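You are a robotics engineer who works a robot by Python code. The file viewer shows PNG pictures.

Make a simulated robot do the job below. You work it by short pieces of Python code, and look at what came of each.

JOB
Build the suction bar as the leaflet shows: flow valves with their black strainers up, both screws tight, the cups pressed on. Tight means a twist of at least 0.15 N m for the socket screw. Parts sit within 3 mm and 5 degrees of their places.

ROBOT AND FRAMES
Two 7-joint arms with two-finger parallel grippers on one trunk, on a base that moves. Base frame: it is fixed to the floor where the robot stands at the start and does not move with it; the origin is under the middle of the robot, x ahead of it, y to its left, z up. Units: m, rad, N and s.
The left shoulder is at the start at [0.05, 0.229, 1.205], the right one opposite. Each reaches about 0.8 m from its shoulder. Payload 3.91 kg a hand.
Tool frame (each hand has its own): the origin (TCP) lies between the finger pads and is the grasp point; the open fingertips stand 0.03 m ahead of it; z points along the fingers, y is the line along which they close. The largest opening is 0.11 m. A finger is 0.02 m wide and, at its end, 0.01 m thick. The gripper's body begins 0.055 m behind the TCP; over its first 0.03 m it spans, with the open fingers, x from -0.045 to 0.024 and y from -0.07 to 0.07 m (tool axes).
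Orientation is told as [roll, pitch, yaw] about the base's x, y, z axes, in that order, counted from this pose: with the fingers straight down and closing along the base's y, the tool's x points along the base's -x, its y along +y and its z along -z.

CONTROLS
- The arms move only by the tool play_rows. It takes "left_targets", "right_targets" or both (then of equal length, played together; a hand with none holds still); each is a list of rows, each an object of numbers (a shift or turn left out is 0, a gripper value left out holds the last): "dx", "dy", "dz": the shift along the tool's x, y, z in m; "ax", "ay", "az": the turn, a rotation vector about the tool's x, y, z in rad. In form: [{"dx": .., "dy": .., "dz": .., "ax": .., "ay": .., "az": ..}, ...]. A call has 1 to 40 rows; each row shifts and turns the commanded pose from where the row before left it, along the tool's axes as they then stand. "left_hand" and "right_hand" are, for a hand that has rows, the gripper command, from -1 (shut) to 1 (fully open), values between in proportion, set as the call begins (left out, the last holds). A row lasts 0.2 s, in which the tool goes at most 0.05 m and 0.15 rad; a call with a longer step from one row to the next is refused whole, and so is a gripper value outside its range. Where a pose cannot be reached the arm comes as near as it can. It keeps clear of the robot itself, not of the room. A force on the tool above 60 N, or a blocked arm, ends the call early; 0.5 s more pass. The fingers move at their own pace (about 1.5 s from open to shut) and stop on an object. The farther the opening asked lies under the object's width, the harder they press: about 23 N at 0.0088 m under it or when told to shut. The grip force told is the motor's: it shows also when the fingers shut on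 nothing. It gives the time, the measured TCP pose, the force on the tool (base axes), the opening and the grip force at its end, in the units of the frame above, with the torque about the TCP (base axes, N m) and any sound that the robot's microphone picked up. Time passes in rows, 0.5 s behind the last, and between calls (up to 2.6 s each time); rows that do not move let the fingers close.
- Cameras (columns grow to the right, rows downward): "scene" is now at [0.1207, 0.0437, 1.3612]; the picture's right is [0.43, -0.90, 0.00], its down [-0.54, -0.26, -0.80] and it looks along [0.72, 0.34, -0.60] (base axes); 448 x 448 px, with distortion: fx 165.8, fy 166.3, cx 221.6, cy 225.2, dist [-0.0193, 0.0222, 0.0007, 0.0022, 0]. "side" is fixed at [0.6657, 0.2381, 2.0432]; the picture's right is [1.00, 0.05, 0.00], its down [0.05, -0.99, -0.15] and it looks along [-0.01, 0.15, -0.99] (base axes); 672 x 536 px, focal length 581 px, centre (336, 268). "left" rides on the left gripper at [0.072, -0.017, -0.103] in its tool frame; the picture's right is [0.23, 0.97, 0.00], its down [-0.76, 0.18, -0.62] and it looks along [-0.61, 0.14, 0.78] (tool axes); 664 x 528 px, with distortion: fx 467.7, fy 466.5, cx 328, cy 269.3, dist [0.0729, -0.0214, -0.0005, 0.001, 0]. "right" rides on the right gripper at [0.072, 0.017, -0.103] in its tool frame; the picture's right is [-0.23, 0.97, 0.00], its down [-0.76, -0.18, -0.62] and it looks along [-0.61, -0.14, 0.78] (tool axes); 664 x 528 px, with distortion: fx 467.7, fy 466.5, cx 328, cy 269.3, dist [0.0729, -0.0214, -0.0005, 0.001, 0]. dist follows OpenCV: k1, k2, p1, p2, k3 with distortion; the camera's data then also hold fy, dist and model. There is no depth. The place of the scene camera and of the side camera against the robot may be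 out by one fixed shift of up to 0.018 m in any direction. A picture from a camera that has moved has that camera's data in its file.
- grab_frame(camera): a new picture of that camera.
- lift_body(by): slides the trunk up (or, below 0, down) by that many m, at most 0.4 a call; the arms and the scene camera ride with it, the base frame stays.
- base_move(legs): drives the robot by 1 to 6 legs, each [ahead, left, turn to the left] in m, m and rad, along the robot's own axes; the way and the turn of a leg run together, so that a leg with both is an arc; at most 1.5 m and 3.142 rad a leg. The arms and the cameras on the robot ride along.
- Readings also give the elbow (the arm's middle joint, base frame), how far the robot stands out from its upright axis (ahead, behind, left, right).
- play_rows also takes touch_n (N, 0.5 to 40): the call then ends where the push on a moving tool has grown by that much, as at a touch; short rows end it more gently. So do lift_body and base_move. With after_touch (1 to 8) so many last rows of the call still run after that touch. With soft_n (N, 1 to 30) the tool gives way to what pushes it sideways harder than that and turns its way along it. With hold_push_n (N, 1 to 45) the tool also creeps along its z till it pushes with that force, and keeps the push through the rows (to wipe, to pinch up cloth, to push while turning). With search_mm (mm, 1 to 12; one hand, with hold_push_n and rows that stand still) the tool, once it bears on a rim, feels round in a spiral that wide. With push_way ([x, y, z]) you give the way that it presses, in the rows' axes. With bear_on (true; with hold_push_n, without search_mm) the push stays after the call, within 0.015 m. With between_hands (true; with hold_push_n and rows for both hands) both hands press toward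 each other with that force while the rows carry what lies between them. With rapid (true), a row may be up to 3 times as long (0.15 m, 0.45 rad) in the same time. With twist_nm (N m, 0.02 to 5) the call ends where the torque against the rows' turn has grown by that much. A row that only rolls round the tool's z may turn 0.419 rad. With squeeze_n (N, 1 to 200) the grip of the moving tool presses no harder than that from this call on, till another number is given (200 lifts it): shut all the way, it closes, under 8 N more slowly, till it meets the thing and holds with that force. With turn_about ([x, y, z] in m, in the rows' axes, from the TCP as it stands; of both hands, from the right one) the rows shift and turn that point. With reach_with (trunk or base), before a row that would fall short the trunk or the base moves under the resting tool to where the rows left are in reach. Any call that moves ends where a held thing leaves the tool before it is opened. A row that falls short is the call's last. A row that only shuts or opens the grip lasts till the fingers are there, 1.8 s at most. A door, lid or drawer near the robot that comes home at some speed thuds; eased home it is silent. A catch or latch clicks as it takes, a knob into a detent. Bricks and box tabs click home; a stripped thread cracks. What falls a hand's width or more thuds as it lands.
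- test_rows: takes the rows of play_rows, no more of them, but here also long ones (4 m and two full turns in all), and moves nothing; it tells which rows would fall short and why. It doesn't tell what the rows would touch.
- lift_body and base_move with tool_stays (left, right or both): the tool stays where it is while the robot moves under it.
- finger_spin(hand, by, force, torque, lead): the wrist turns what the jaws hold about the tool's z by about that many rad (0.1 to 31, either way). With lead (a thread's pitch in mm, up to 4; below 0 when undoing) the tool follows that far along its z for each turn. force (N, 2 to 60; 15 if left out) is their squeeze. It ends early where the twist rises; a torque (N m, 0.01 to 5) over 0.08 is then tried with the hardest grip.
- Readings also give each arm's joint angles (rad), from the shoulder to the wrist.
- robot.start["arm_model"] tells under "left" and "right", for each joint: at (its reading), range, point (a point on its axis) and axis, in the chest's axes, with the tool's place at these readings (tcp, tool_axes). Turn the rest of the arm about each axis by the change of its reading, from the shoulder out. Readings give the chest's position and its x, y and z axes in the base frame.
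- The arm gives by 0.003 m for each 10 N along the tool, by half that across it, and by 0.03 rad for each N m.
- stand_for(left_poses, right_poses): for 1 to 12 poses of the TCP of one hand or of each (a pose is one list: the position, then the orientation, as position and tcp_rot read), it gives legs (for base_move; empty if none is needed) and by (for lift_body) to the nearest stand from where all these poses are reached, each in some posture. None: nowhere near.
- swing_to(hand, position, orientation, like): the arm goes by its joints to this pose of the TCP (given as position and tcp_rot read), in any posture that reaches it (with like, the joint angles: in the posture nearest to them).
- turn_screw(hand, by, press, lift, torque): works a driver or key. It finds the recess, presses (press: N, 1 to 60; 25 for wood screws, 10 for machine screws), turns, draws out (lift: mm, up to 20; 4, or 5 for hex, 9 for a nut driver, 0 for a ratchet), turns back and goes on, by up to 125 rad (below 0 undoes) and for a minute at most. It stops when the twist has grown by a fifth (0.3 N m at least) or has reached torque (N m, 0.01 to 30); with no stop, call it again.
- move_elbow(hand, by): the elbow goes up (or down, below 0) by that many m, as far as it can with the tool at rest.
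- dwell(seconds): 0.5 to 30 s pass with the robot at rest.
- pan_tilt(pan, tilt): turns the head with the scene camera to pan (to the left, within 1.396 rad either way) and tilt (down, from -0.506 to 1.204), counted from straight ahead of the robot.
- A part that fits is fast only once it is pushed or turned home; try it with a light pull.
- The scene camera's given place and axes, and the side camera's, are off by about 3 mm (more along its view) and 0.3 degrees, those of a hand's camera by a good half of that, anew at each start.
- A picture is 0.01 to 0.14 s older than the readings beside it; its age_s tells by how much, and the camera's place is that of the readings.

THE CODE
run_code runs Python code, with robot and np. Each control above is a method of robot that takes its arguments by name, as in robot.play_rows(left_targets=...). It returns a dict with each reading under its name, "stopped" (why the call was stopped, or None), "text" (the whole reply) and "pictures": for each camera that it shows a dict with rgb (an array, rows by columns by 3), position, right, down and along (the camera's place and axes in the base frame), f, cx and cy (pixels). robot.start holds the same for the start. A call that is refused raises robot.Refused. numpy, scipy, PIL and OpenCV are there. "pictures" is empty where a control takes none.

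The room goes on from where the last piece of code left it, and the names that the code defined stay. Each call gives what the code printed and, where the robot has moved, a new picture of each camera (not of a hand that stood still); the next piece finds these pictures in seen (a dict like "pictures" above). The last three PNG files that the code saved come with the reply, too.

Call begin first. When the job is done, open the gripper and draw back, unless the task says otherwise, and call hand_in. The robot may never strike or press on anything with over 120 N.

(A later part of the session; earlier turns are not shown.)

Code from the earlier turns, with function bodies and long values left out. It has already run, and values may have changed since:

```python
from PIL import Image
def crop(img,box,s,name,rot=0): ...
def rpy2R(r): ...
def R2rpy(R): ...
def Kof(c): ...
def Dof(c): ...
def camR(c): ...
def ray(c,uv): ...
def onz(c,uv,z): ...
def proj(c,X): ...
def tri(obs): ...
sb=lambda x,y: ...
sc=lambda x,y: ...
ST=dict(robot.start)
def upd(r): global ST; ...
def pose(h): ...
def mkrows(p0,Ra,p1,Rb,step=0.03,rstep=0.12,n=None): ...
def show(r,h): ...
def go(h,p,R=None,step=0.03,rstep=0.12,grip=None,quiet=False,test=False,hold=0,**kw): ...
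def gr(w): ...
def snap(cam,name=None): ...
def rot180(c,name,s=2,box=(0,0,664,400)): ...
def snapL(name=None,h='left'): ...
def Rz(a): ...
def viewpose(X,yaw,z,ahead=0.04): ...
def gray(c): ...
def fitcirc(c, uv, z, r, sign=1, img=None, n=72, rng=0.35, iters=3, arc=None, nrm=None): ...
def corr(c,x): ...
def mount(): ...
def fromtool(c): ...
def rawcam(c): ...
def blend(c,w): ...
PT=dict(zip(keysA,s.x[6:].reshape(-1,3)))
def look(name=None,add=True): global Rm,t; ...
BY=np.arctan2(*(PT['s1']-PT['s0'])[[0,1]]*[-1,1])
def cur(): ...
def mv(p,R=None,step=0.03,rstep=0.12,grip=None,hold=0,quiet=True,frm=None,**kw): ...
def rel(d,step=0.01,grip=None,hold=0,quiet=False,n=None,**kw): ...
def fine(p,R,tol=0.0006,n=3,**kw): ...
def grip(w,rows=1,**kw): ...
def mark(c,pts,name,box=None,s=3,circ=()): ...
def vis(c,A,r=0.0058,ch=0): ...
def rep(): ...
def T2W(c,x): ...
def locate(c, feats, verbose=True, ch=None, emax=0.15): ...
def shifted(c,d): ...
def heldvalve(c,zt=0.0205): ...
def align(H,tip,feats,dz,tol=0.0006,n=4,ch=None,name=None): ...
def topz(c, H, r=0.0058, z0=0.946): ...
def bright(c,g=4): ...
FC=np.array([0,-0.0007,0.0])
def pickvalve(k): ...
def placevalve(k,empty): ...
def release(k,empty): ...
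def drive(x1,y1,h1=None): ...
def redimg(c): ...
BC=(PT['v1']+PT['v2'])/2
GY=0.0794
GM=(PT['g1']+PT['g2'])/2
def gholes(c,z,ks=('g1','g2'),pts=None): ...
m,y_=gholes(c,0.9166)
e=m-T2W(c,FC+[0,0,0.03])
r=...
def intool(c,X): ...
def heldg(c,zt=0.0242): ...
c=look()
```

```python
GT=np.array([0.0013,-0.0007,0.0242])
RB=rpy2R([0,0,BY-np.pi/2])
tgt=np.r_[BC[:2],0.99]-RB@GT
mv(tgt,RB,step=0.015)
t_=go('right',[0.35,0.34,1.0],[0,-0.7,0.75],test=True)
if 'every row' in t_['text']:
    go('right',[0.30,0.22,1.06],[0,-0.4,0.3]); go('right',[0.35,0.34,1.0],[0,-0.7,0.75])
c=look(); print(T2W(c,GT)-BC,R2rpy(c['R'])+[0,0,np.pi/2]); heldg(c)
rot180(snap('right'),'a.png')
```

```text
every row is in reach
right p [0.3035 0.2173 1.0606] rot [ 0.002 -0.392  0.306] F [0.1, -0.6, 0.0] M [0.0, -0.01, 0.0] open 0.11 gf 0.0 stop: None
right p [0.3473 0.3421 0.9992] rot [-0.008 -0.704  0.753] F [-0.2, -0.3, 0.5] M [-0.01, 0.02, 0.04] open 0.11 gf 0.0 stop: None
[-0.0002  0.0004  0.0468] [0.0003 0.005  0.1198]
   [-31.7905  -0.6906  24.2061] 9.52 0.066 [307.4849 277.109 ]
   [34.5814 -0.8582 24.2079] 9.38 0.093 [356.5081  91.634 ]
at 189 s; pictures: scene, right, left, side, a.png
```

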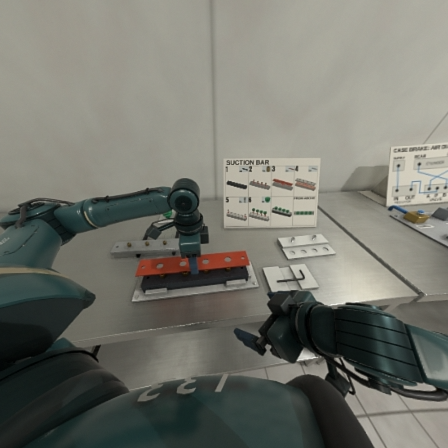

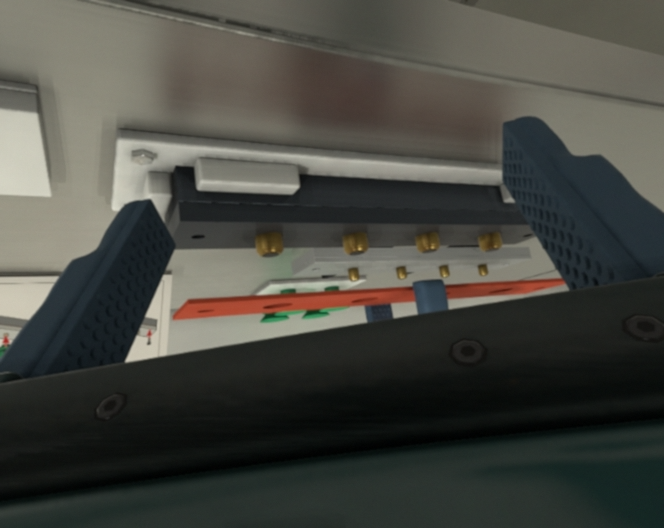

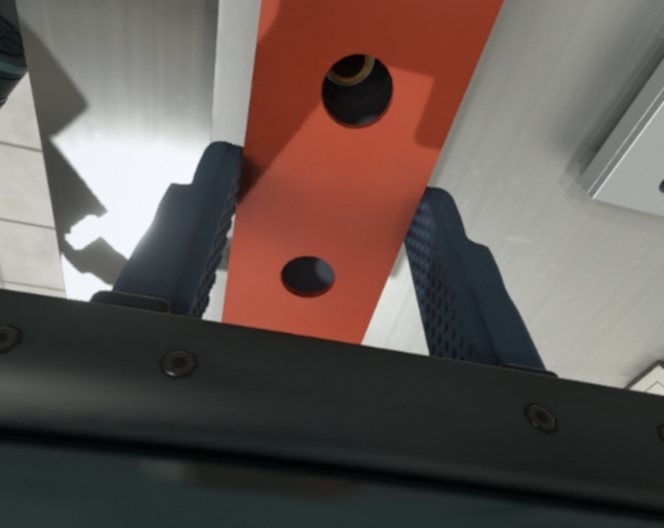

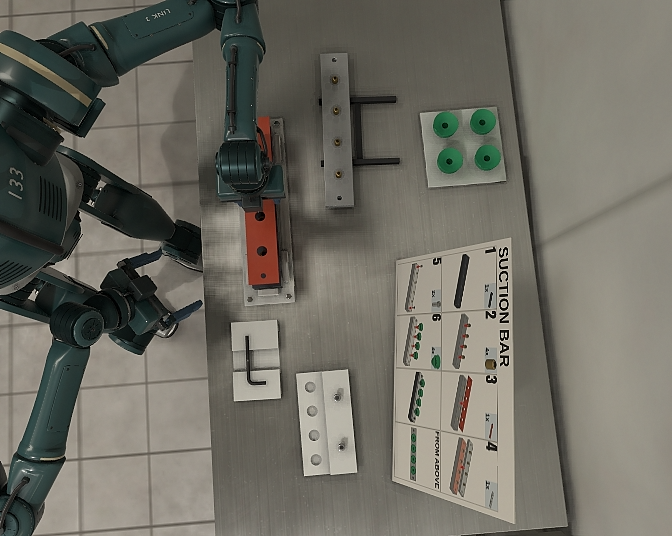

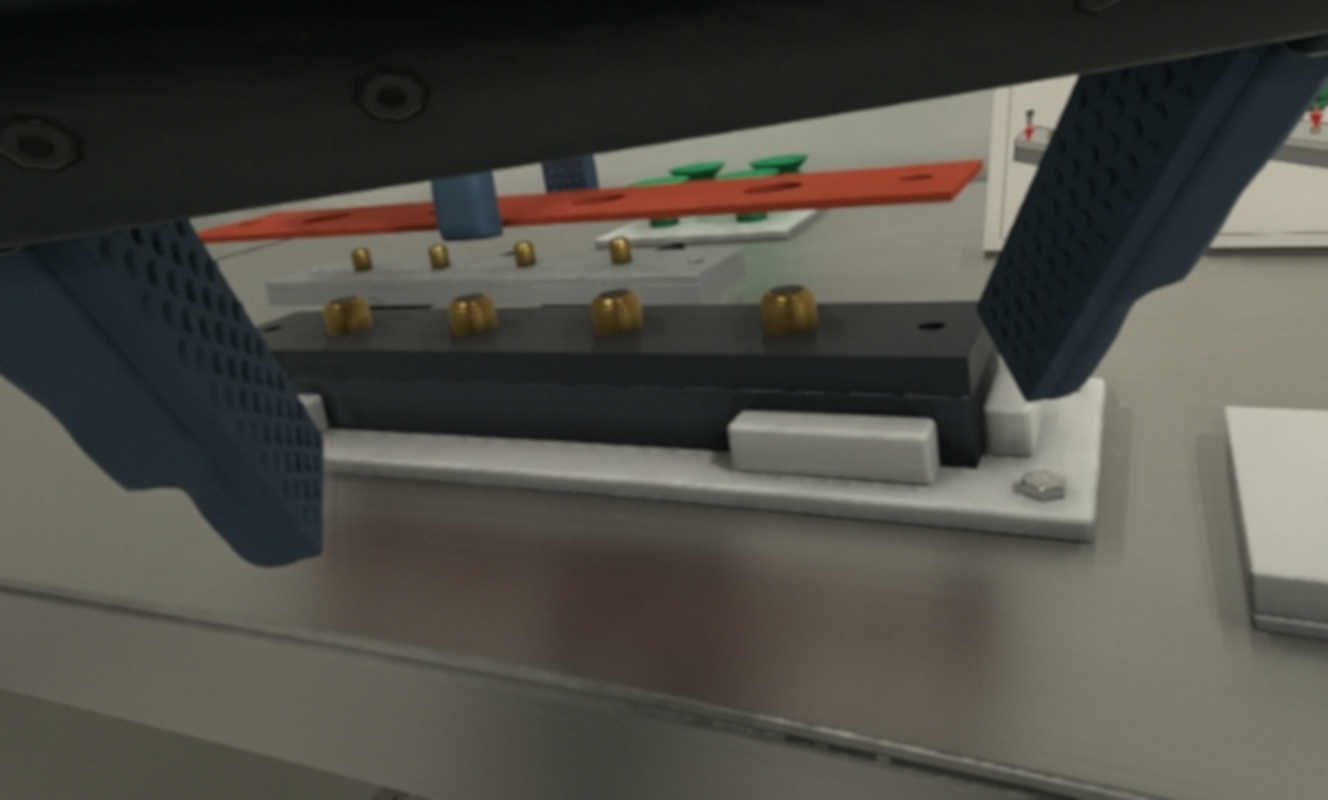

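```python
tgt=np.r_[BC[:2],0.960]-RB@GT
mv(tgt,RB,step=0.005,touch_n=4)
c=look(); print(T2W(c,GT)-BC,R2rpy(c['R'])+[0,0,np.pi/2])
VT={'v0':np.array([0.5126,0.4119,0.954]),'v1':np.array([0.5045,0.4775,0.954]),'v2':np.array([0.4959,0.5423,0.954])}
mark(c,[VT['v1'],VT['v2']],'b.png',(240,20,440,320),s=3,circ=[(VT['v1'],0.0057),(VT['v2'],0.0057)])
cr=snap('right')
cs=[T2W(c,GT+[a,b,0]) for a in(-0.16,0.16) for b in(-0.0275,0.0275)]
bs=[BC+RB@np.array([a,b,0]) for a in(-0.16,0.16) for b in(-0.0275,0.0275)]
mark(cr,cs+bs,'a.png',(140,140,600,340),s=3); Image.open('a.png').rotate(180).save('a.png')
```

```text
[ 0.0009 -0.0002  0.0165] [0.0022 0.0006 0.1264]
at 190 s; pictures: scene, left, side, b.png, a.png
```

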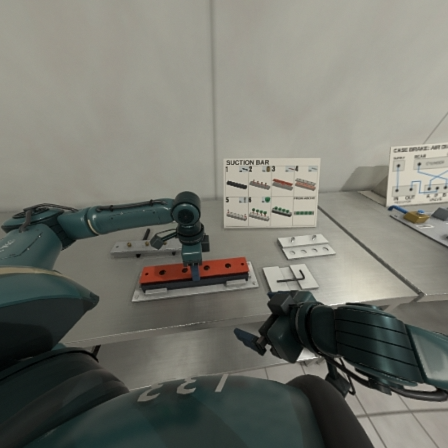

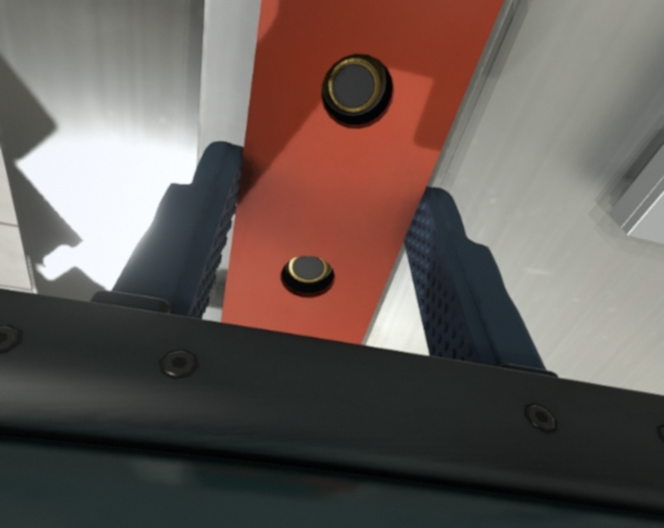

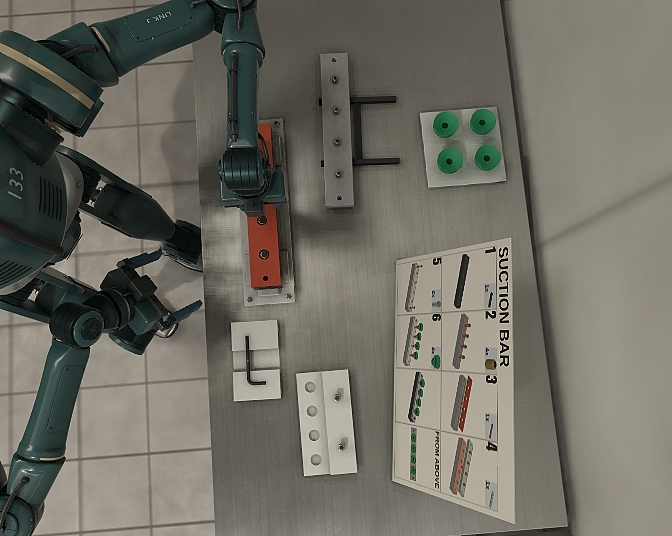

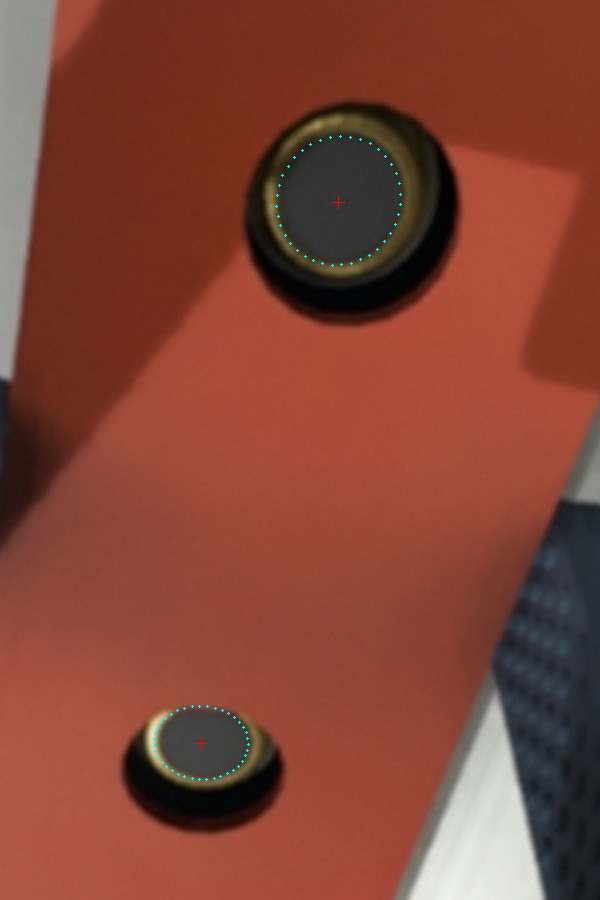

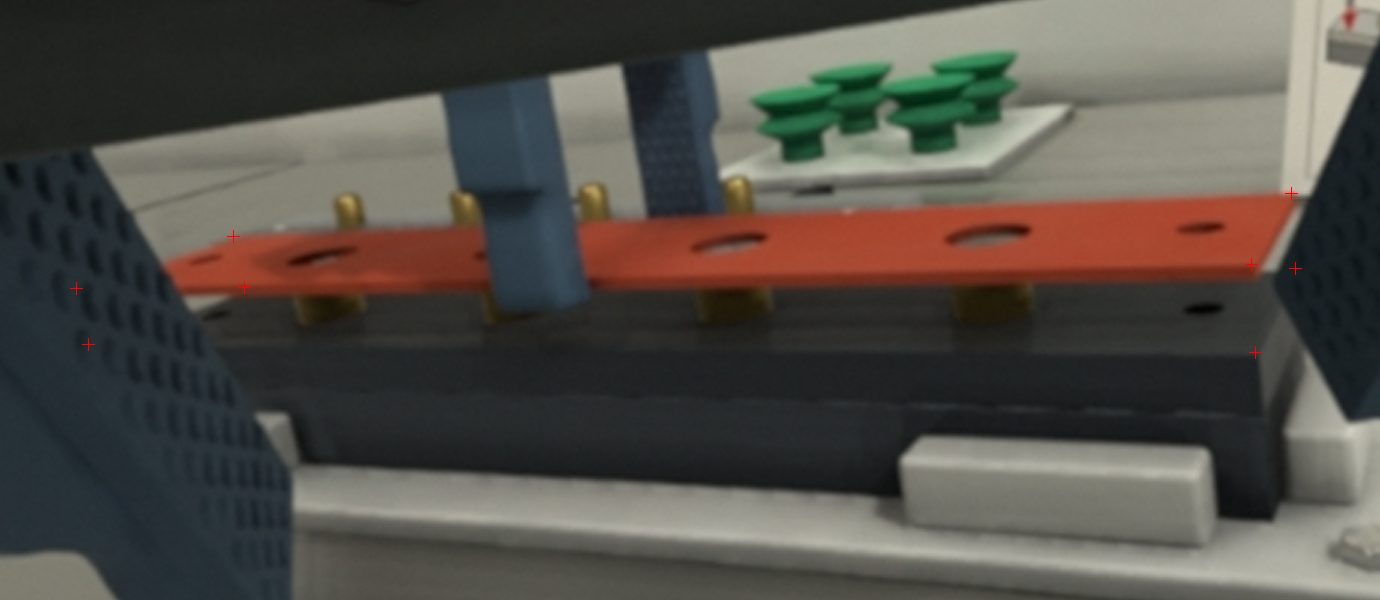

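```python
r=rel([-0.0007,0.0001,-0.002],step=0.002,touch_n=3)
r=rel([0,0,-0.012],step=0.001,touch_n=3)
c=look(); print(T2W(c,GT)-BC,R2rpy(c['R'])+[0,0,np.pi/2]); heldg(c)
cr=snap('right'); crop(cr['rgb'],(140,140,600,340),3,'a.png',180)
```

```text
left p [0.5012 0.5084 0.9833] rot [ 0.003  0.    -1.446] F [-0.2, -0.5, -0.8] M [-0.01, 0.02, -0.05] open 0.0552 gf 14.7 stop: None
left p [0.5    0.508  0.9794] rot [ 0.001  0.    -1.446] F [-0.3, 0.2, -1.4] M [0.0, 0.0, -0.01] open 0.0552 gf 15.3 stop: stopped in row 7 (left hand): the force on the tool changed by as much as was asked; the commanded pose now lies on the row's line, as far along as the tool got
[-0.0001 -0.0013  0.0127] [ 0.0028 -0.0019  0.1263]
   [-31.74    -0.7203  24.1976] 9.62 0.048 [307.3727 276.9796]
   [34.3477 -0.668  24.1975] 9.62 0.029 [356.8975  92.6502]
at 193 s; pictures: scene, left, side, a.png
```

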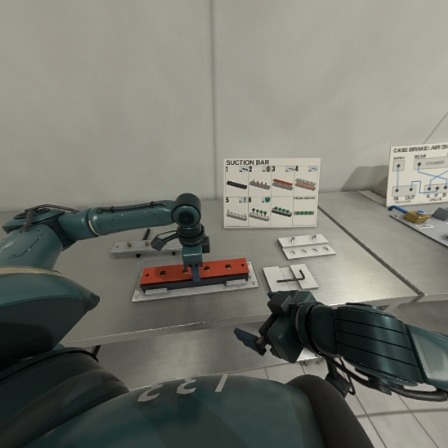

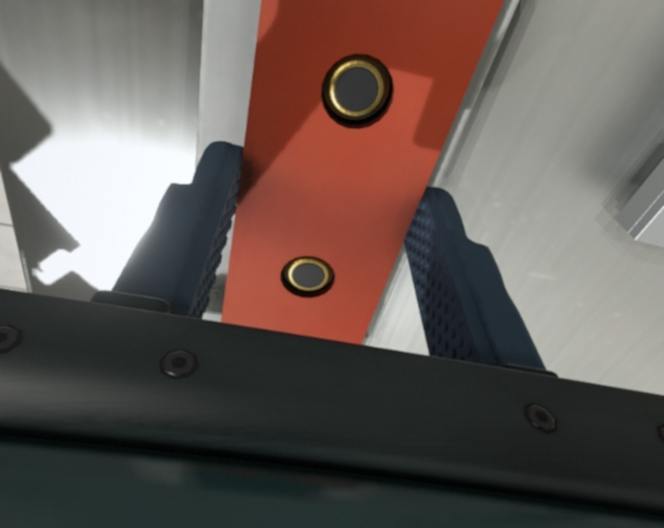

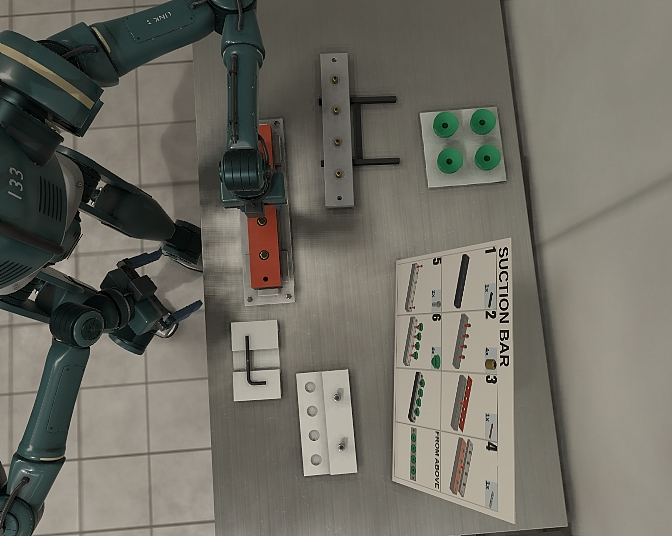

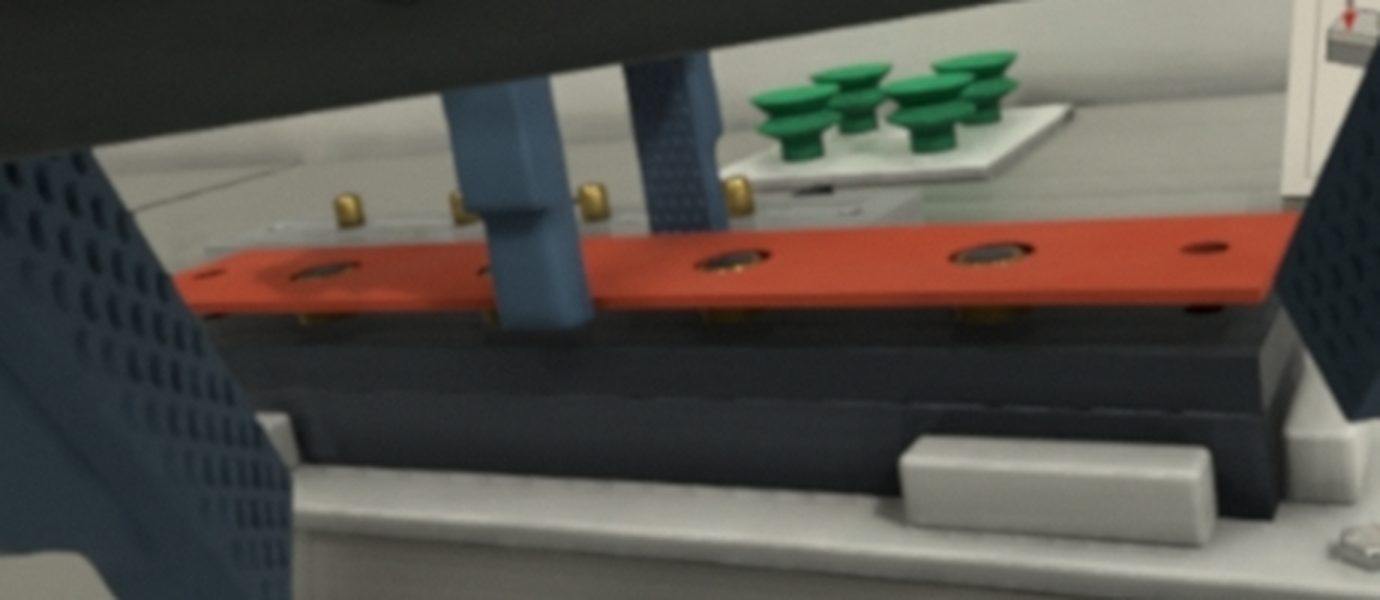

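```python
r=rel([0,0.0003,-0.010],step=0.001,touch_n=4)
c=look(); print(T2W(c,GT)-BC,R2rpy(c['R'])+[0,0,np.pi/2]); heldg(c)
cr=snap('right'); crop(cr['rgb'],(140,140,600,340),3,'a.png',180)
```

```text
left p [0.5002 0.509  0.9721] rot [ 0.001  0.    -1.446] F [-0.4, 0.3, 1.2] M [-0.02, 0.05, -0.01] open 0.0552 gf 14.8 stop: stopped in row 11 (left hand): the force on the tool changed by as much as was asked; the commanded pose now lies on the row's line, as far along as the tool got
[0.     0.0006 0.0052] [ 0.0017 -0.      0.125 ]
   [-31.1704   0.1353  24.2014] 10.68 0.603 [310.0132 276.2033]
   [34.8179 -0.8856 24.1996] 9.36 0.339 [356.5386  90.7178]
at 195 s; pictures: scene, left, side, a.png
```

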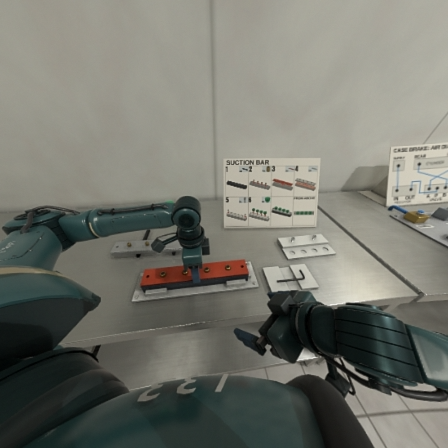

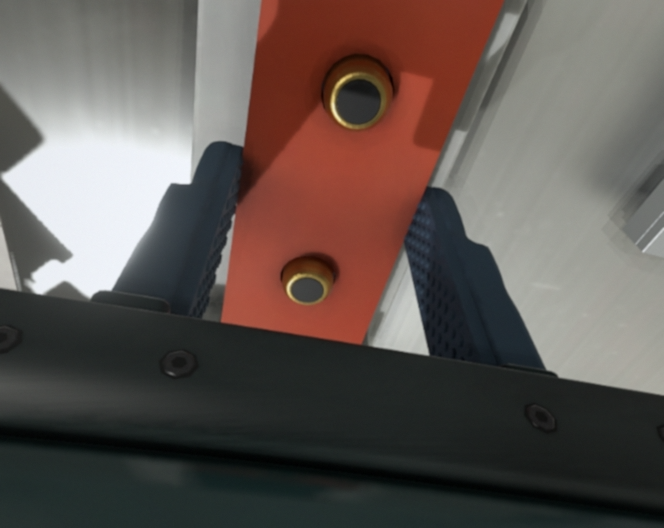

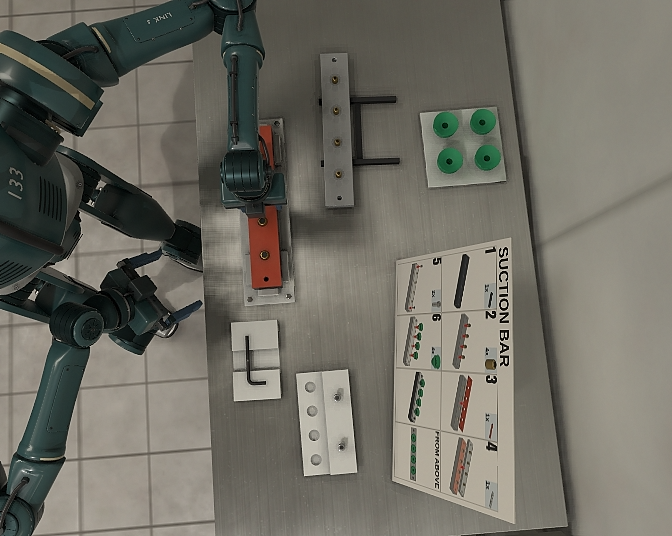

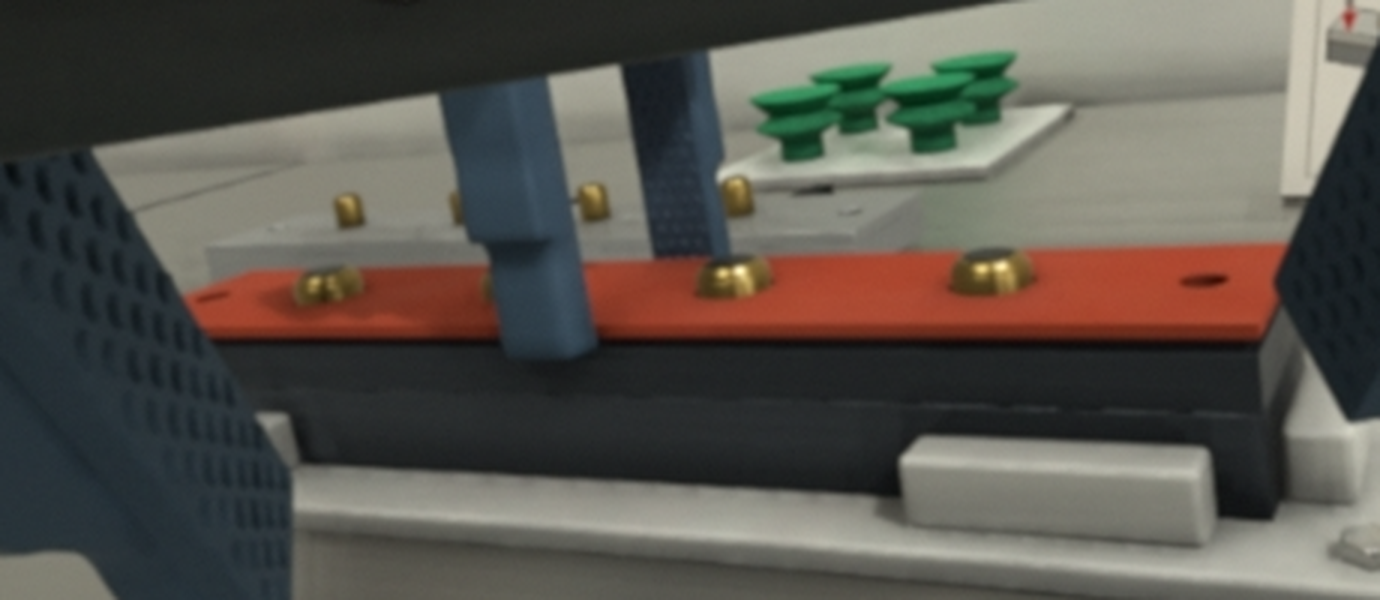

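```python
grip(0.076); rel([0,0,0.04],step=0.008)
cr=snap('right'); crop(cr['rgb'],(140,140,600,340),3,'a.png',180)
p,o=viewpose(BC,BY-0.1,1.10,0.02)
go('right',[0.30,0.26,1.03],[0,-0.7,0.75],quiet=True)
mv(p,o,grip=1,hold=1); c=look(); crop(c['rgb'],(0,0,664,220),2,'b.png',180)
for k in ['s0','s1']:
    X=PT[k]+[0,0,0.0025]; C,r_,q,e=fitcirc(c,proj(c,X),X[2],0.0042,img=redimg(c),n=36); print(k,(C-X)*1000,r_,e)
for k in ['v0','v1','v2','v3']:
    X=PT[k]+[0,0,0.0118]; C,r_,q,e=fitcirc(c,proj(c,X),X[2],0.0057,img=c['rgb'][...,0].astype(float),n=36); print(k,(C-X)*1000,r_,e)
```

```text
left p [0.5015 0.5082 0.9719] rot [ 0.001  0.    -1.446] F [-0.4, -0.8, -0.9] M [0.02, -0.01, 0.01] open 0.0763 gf 0.1 stop: None
left p [0.501  0.508  1.0128] rot [ 0.001  0.    -1.446] F [-0.4, -0.6, -0.1] M [-0.01, -0.01, -0.02] open 0.0763 gf 0.1 stop: None
s0 [-0.2885 -0.5231  0.    ] 0.004543105622401524 0.0545914370581658
s1 [-0.4212 -0.251   0.    ] 0.004440075202228005 0.07032799568381082
v0 [-0.2007 -0.3015  0.    ] 0.00576094480836382 0.0397359483285311
v1 [-0.1912 -0.109   0.    ] 0.005771152580672123 0.06505051729091896
v2 [-0.3106  0.0102  0.    ] 0.005778068256540604 0.06351166214649218
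v3 [-0.2028  0.2529  0.    ] 0.005795067127905082 0.09458295830121156
at 201 s; pictures: scene, right, left, side, a.png, b.png
```

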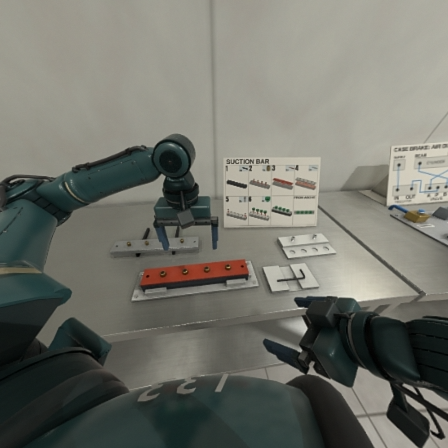

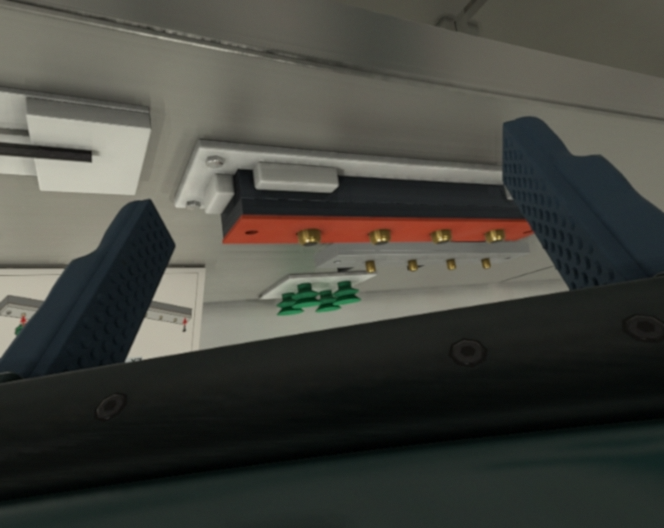

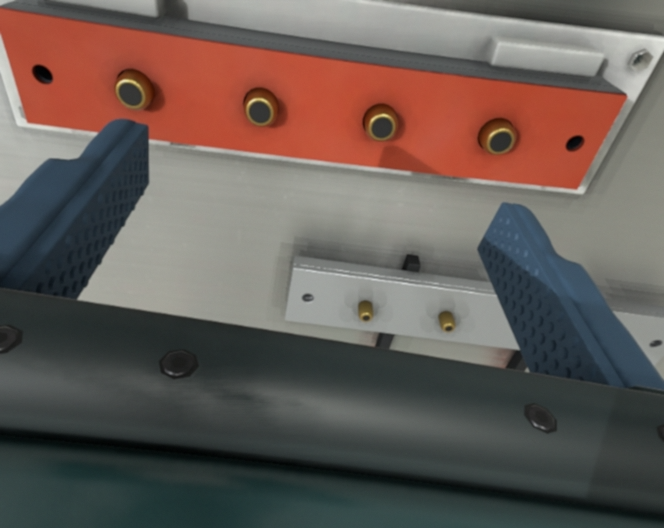

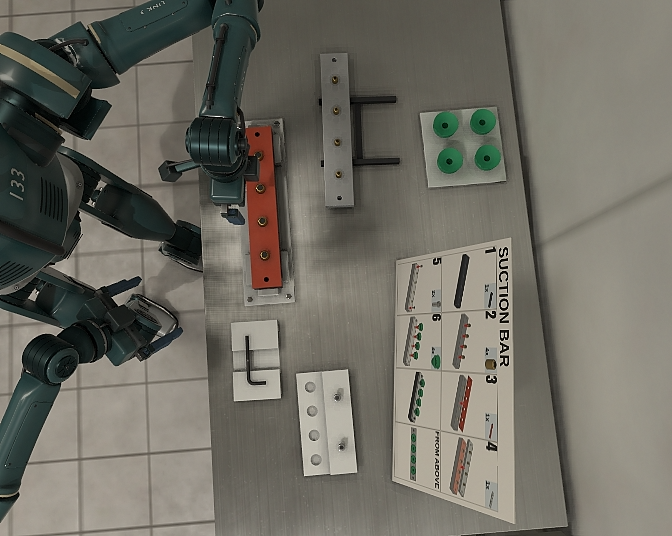

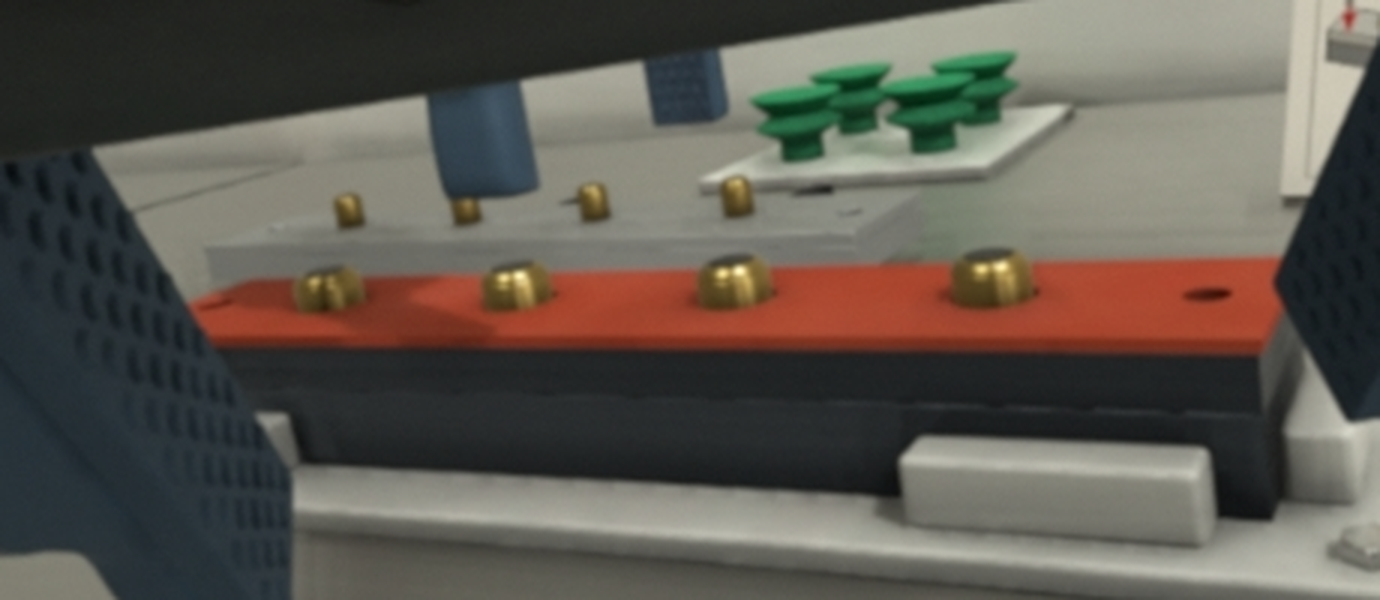

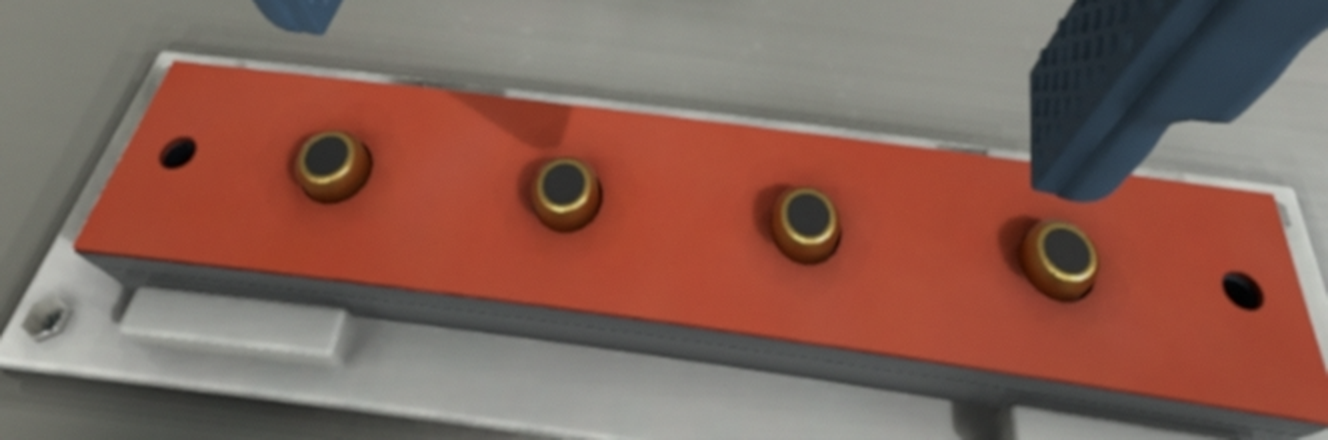

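```python
PY=0.083; PM=np.array([0.6385,0.6815,0.9295])
mv([PM[0],PM[1],1.03],[0,0,PY-np.pi/2],grip=gr(0.078))
mv([PM[0],PM[1],0.985],[0,0,PY-np.pi/2],step=0.01)
rel([0,0,-0.002],quiet=True)
def nips(c,Xs):
    out=[]
    for X in Xs:
        C,r_,q,e=fitcirc(c,proj(c,X),X[2],0.003,img=c['rgb'][...,0].astype(float),n=36,rng=0.45,iters=4); out.append(C); print('  ',C,round(r_,5),round(e,3))
    m=(out[0]+out[1])/2; d=out[1]-out[0]; print('mid',m,'yaw',np.arctan2(-d[0],d[1]),'dist',np.linalg.norm(d)); return m,np.arctan2(-d[0],d[1]),out
NP=[np.array([0.6413,0.6483,0.9432]),np.array([0.6358,0.714,0.9432])]
c=look(); m,y_,o_=nips(c,NP); print(T2W(c,FC+[0,0,0.03]),R2rpy(c['R'])+[0,0,np.pi/2])
mark(c,o_,'a.png',(200,0,500,300),s=3,circ=[(x,0.003) for x in o_])
```

```text
[0.6414 0.646  0.9432] 0.00403 0.285
   [0.6346 0.7128 0.9432] 0.00332 0.103
mid [0.638  0.6794 0.9432] yaw 0.10057044088604751 dist 0.06709797715820102
[0.6363 0.6817 0.9539] [ 0.0039 -0.002   0.0873]
at 206 s; pictures: scene, left, side, a.png
```

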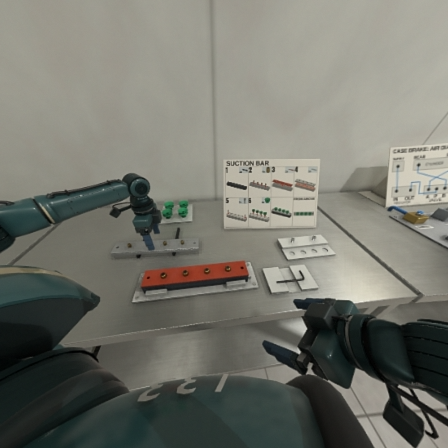

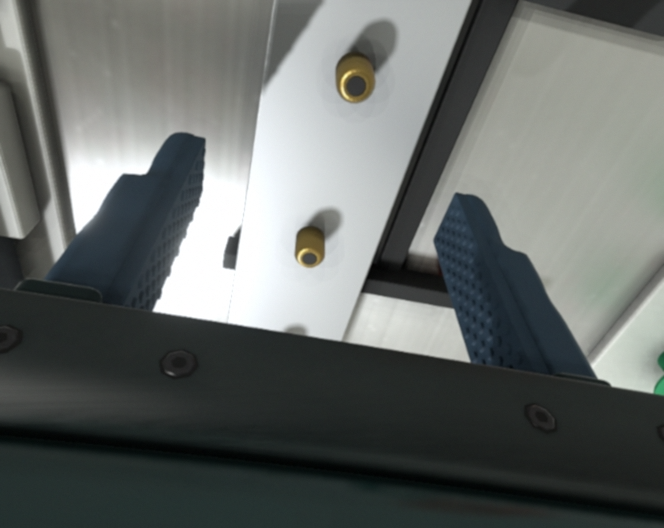

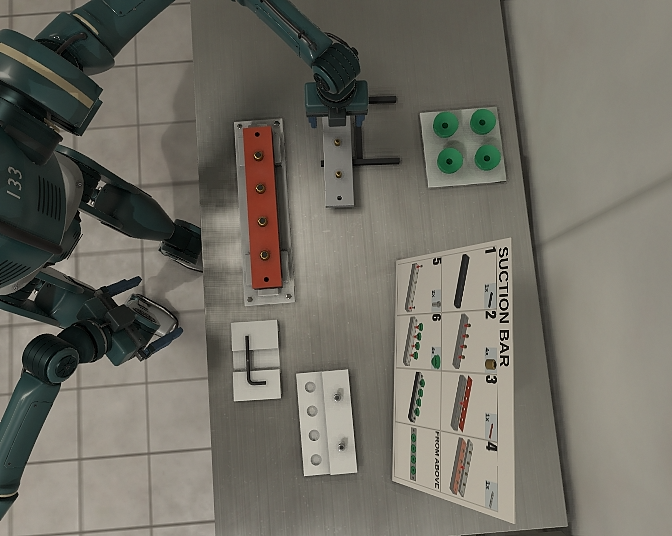

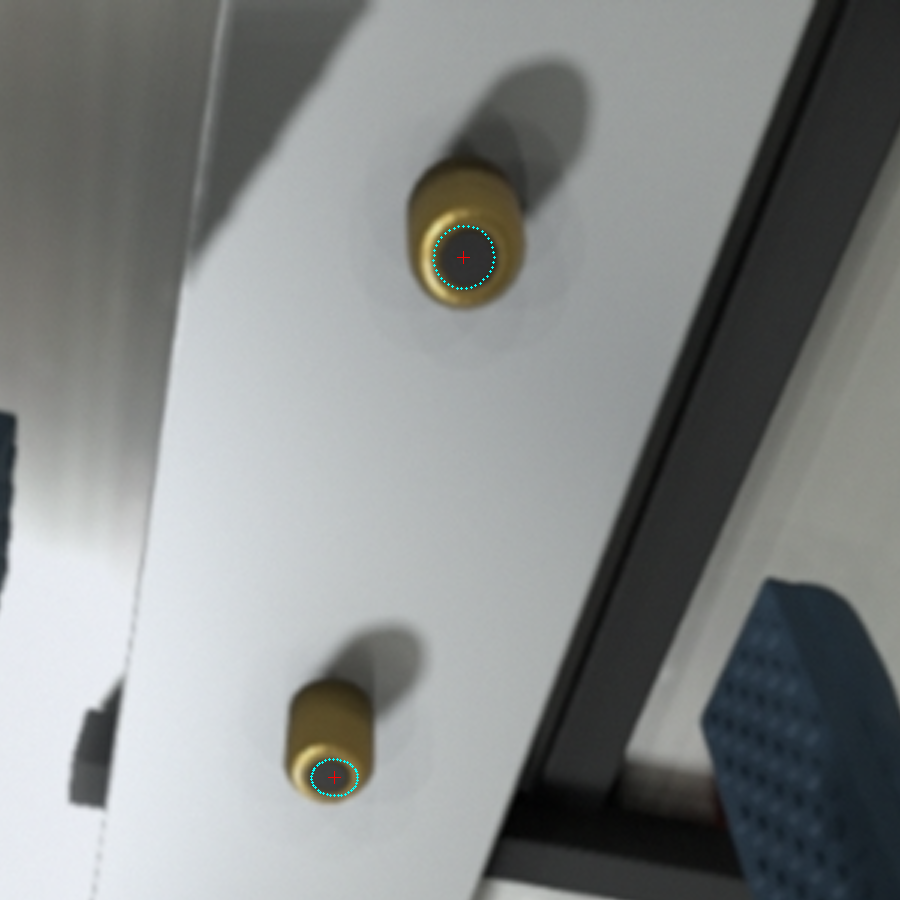

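```python
def yel(c): a=c['rgb'].astype(float); return 200*(a[...,0]-a[...,2])/(a[...,0]+a[...,2]+20)
def nips(c,Xs):
    out=[]
    for X in Xs:
        C,r_,q,e=fitcirc(c,proj(c,X),X[2],0.0028,img=yel(c),n=36,rng=0.5,iters=4); out.append(C); print('  ',C,round(r_,5),round(e,3))
    m=(out[0]+out[1])/2; d=out[1]-out[0]; print('mid',m,'yaw',np.arctan2(-d[0],d[1]),'dist',np.linalg.norm(d)); return m,np.arctan2(-d[0],d[1]),out
m,y_,o_=nips(c,o_)
NP=[np.array([0.6408,0.6475,0.9445]),np.array([0.6351,0.7132,0.9445])]
m,y_,o_=nips(c,NP)
e=m-T2W(c,FC+[0,0,0.03])
mv(c['p']+[e[0],e[1],-0.02],[0,0,0.083-np.pi/2],step=0.005,frm=(c['p'],c['R']))
c=look(); m,y_,o_=nips(c,o_); e=m-T2W(c,FC+[0,0,0.03]); print(e*1000,R2rpy(c['R'])+[0,0,np.pi/2])
```

```text
[0.6405 0.646  0.9432] 0.00235 0.028
   [0.635  0.7128 0.9432] 0.00266 0.015
mid [0.6378 0.6794 0.9432] yaw 0.08209901527145366 dist 0.06701675900151792
   [0.6403 0.647  0.9445] 0.00233 0.028
   [0.6348 0.7132 0.9445] 0.00264 0.015
mid [0.6375 0.6801 0.9445] yaw 0.08210088546826134 dist 0.06641419489794304
   [0.6399 0.6483 0.9445] 0.00236 0.035
   [0.6345 0.7136 0.9445] 0.00265 0.026
mid [0.6372 0.6809 0.9445] yaw 0.08251093759418765 dist 0.0654868567833233
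[-0.3907 -0.556  12.3224] [ 0.0031 -0.0014  0.0879]
at 208 s; pictures: scene, left, side
```

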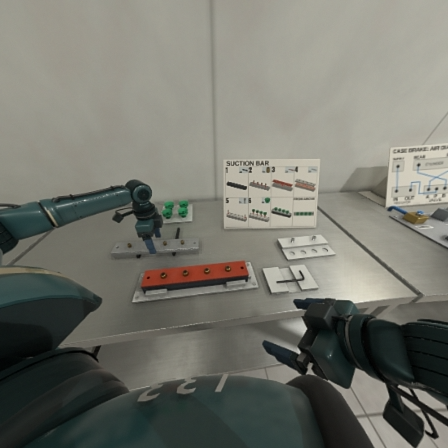

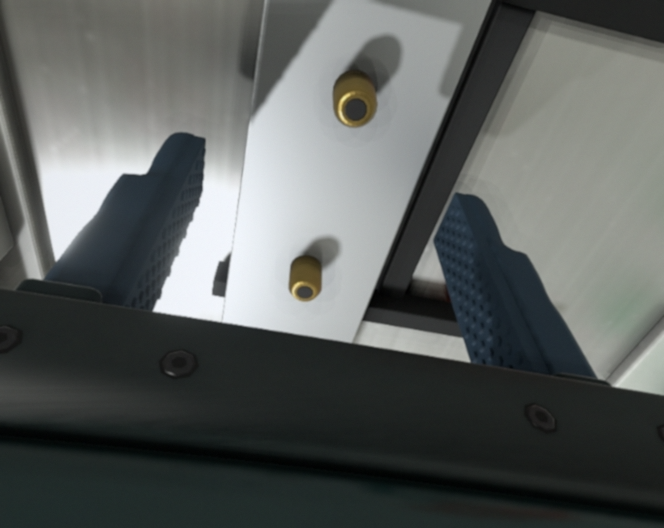

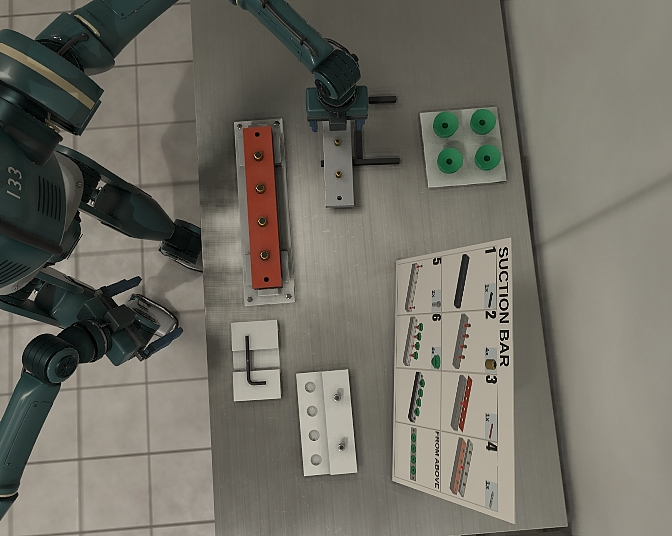

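```python
r=mv(c['p']+[-0.0002,-0.0008,-0.0135],[0,0,0.0825-np.pi/2],step=0.003,frm=(c['p'],c['R']),touch_n=4)
c=look(); m,y_,o_=nips(c,[np.r_[x[:2],0.944] for x in o_]); e=m-T2W(c,FC+[0,0,0.03]); print(e*1000,R2rpy(c['R'])+[0,0,np.pi/2],c['p'])
def heldp(c,guess,spacing=0.066):
    # nipple tops in the tool frame; their height from the known spacing
    qs=[]
    for g in guess:
        X=T2W(c,g); C,r_,q,e=fitcirc(c,proj(c,X),X[2],0.0026,img=yel(c),n=36,rng=0.5,iters=4); qs.append(q); 
    o=intool(c,c['position']); ds=[c['R'].T@ray(c,q)[1] for q in qs]; ds=[d/d[2] for d in ds]
    s_=spacing/np.linalg.norm(ds[0]-ds[1]); out=[o+d*s_ for d in ds]; print('  held',out[0]*1000,out[1]*1000,qs); return out
if not r['stopped']:
    grip(None,squeeze_n=200); r=upd(robot.dwell(seconds=0.6)); show(r,'left')
    c=look(); HP=heldp(c,[intool(c,x) for x in o_])
    rel([0,0,0.012],step=0.002,hold=3)
    c=look(); HP1=heldp(c,HP)
```

```text
[0.6411 0.6474 0.944 ] 0.00243 0.028
   [0.6356 0.7137 0.944 ] 0.00264 0.034
mid [0.6384 0.6806 0.944 ] yaw 0.08340059467127545 dist 0.06661435961733095
[-0.1765 -0.2692 23.3918] [-0.0028 -0.0002  0.0831] [0.6393 0.6809 0.9506]
left p [0.6386 0.6809 0.9511] rot [-0.002 -0.001 -1.488] F [-0.5, 0.2, 0.0] M [0.01, -0.01, 0.01] open 0.056 gf 23.0 stop: None
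left p [0.6386 0.6809 0.9511] rot [-0.002 -0.001 -1.488] F [0.1, -0.4, 0.0] M [0.02, 0.0, 0.02] open 0.056 gf 23.7 stop: None
  held [-31.8545  -0.8394   5.5246] [34.1455 -0.8159  5.5246] [array([305.255 , 313.7675]), array([360.1163, 120.033 ])]
left p [0.6397 0.6797 0.961 ] rot [-0.004 -0.001 -1.488] F [0.3, -0.3, -7.0] M [-0.02, -0.03, 0.02] open 0.056 gf 23.1 stop: None
  held [-31.864   -0.8293   5.4924] [34.136  -0.8338  5.4924] [array([305.2727, 313.8059]), array([360.0363, 120.0239])]
at 213 s; pictures: scene, left, side
```

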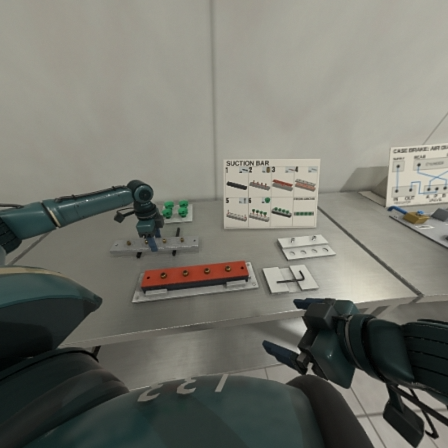

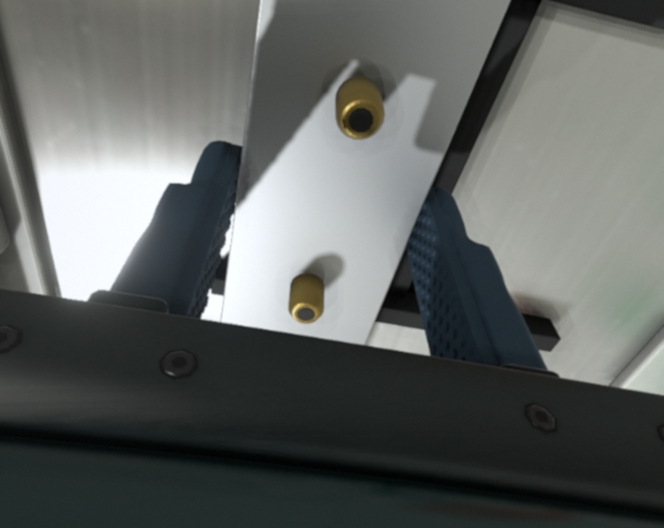

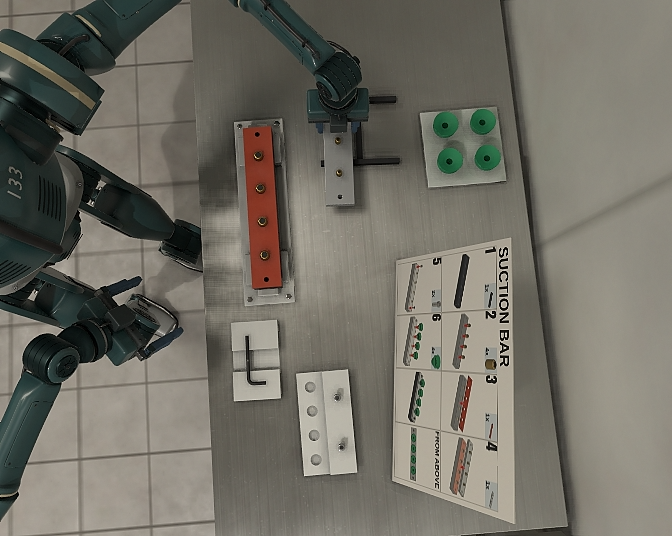

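```python
PTT=(HP1[0]+HP1[1])/2
rel([0,0,0.062],step=0.008)
tgt=np.r_[BC[:2],0]-RB@PTT; tgt[2]=1.02
mv(tgt,RB,step=0.012)
go('right',[0.35,0.34,0.985],[0,-0.8,0.75])
tgt[2]=1.002
mv(tgt,RB,step=0.004,touch_n=4)
c=look(); HP2=heldp(c,HP1); print(T2W(c,PTT)-BC,R2rpy(c['R'])+[0,0,np.pi/2])
cr=snap('right'); rot180(cr,'a.png')
```

```text
left p [0.6394 0.6817 1.0251] rot [-0.004 -0.001 -1.488] F [0.1, -0.2, -7.0] M [0.02, -0.02, 0.0] open 0.056 gf 22.8 stop: None
right p [0.3496 0.344  0.9869] rot [-0.003 -0.801  0.75 ] F [-0.1, -0.1, -1.5] M [-0.01, 0.01, 0.0] open 0.11 gf 0.1 stop: None
  held [-31.8121  -0.8097   5.4456] [34.1879 -0.7853  5.4456] [array([305.2832, 313.7674]), array([360.2144, 119.8894])]
[-0.0018 -0.0002  0.054 ] [-0.0037  0.002   0.1202]
at 222 s; pictures: scene, right, left, side, a.png
```

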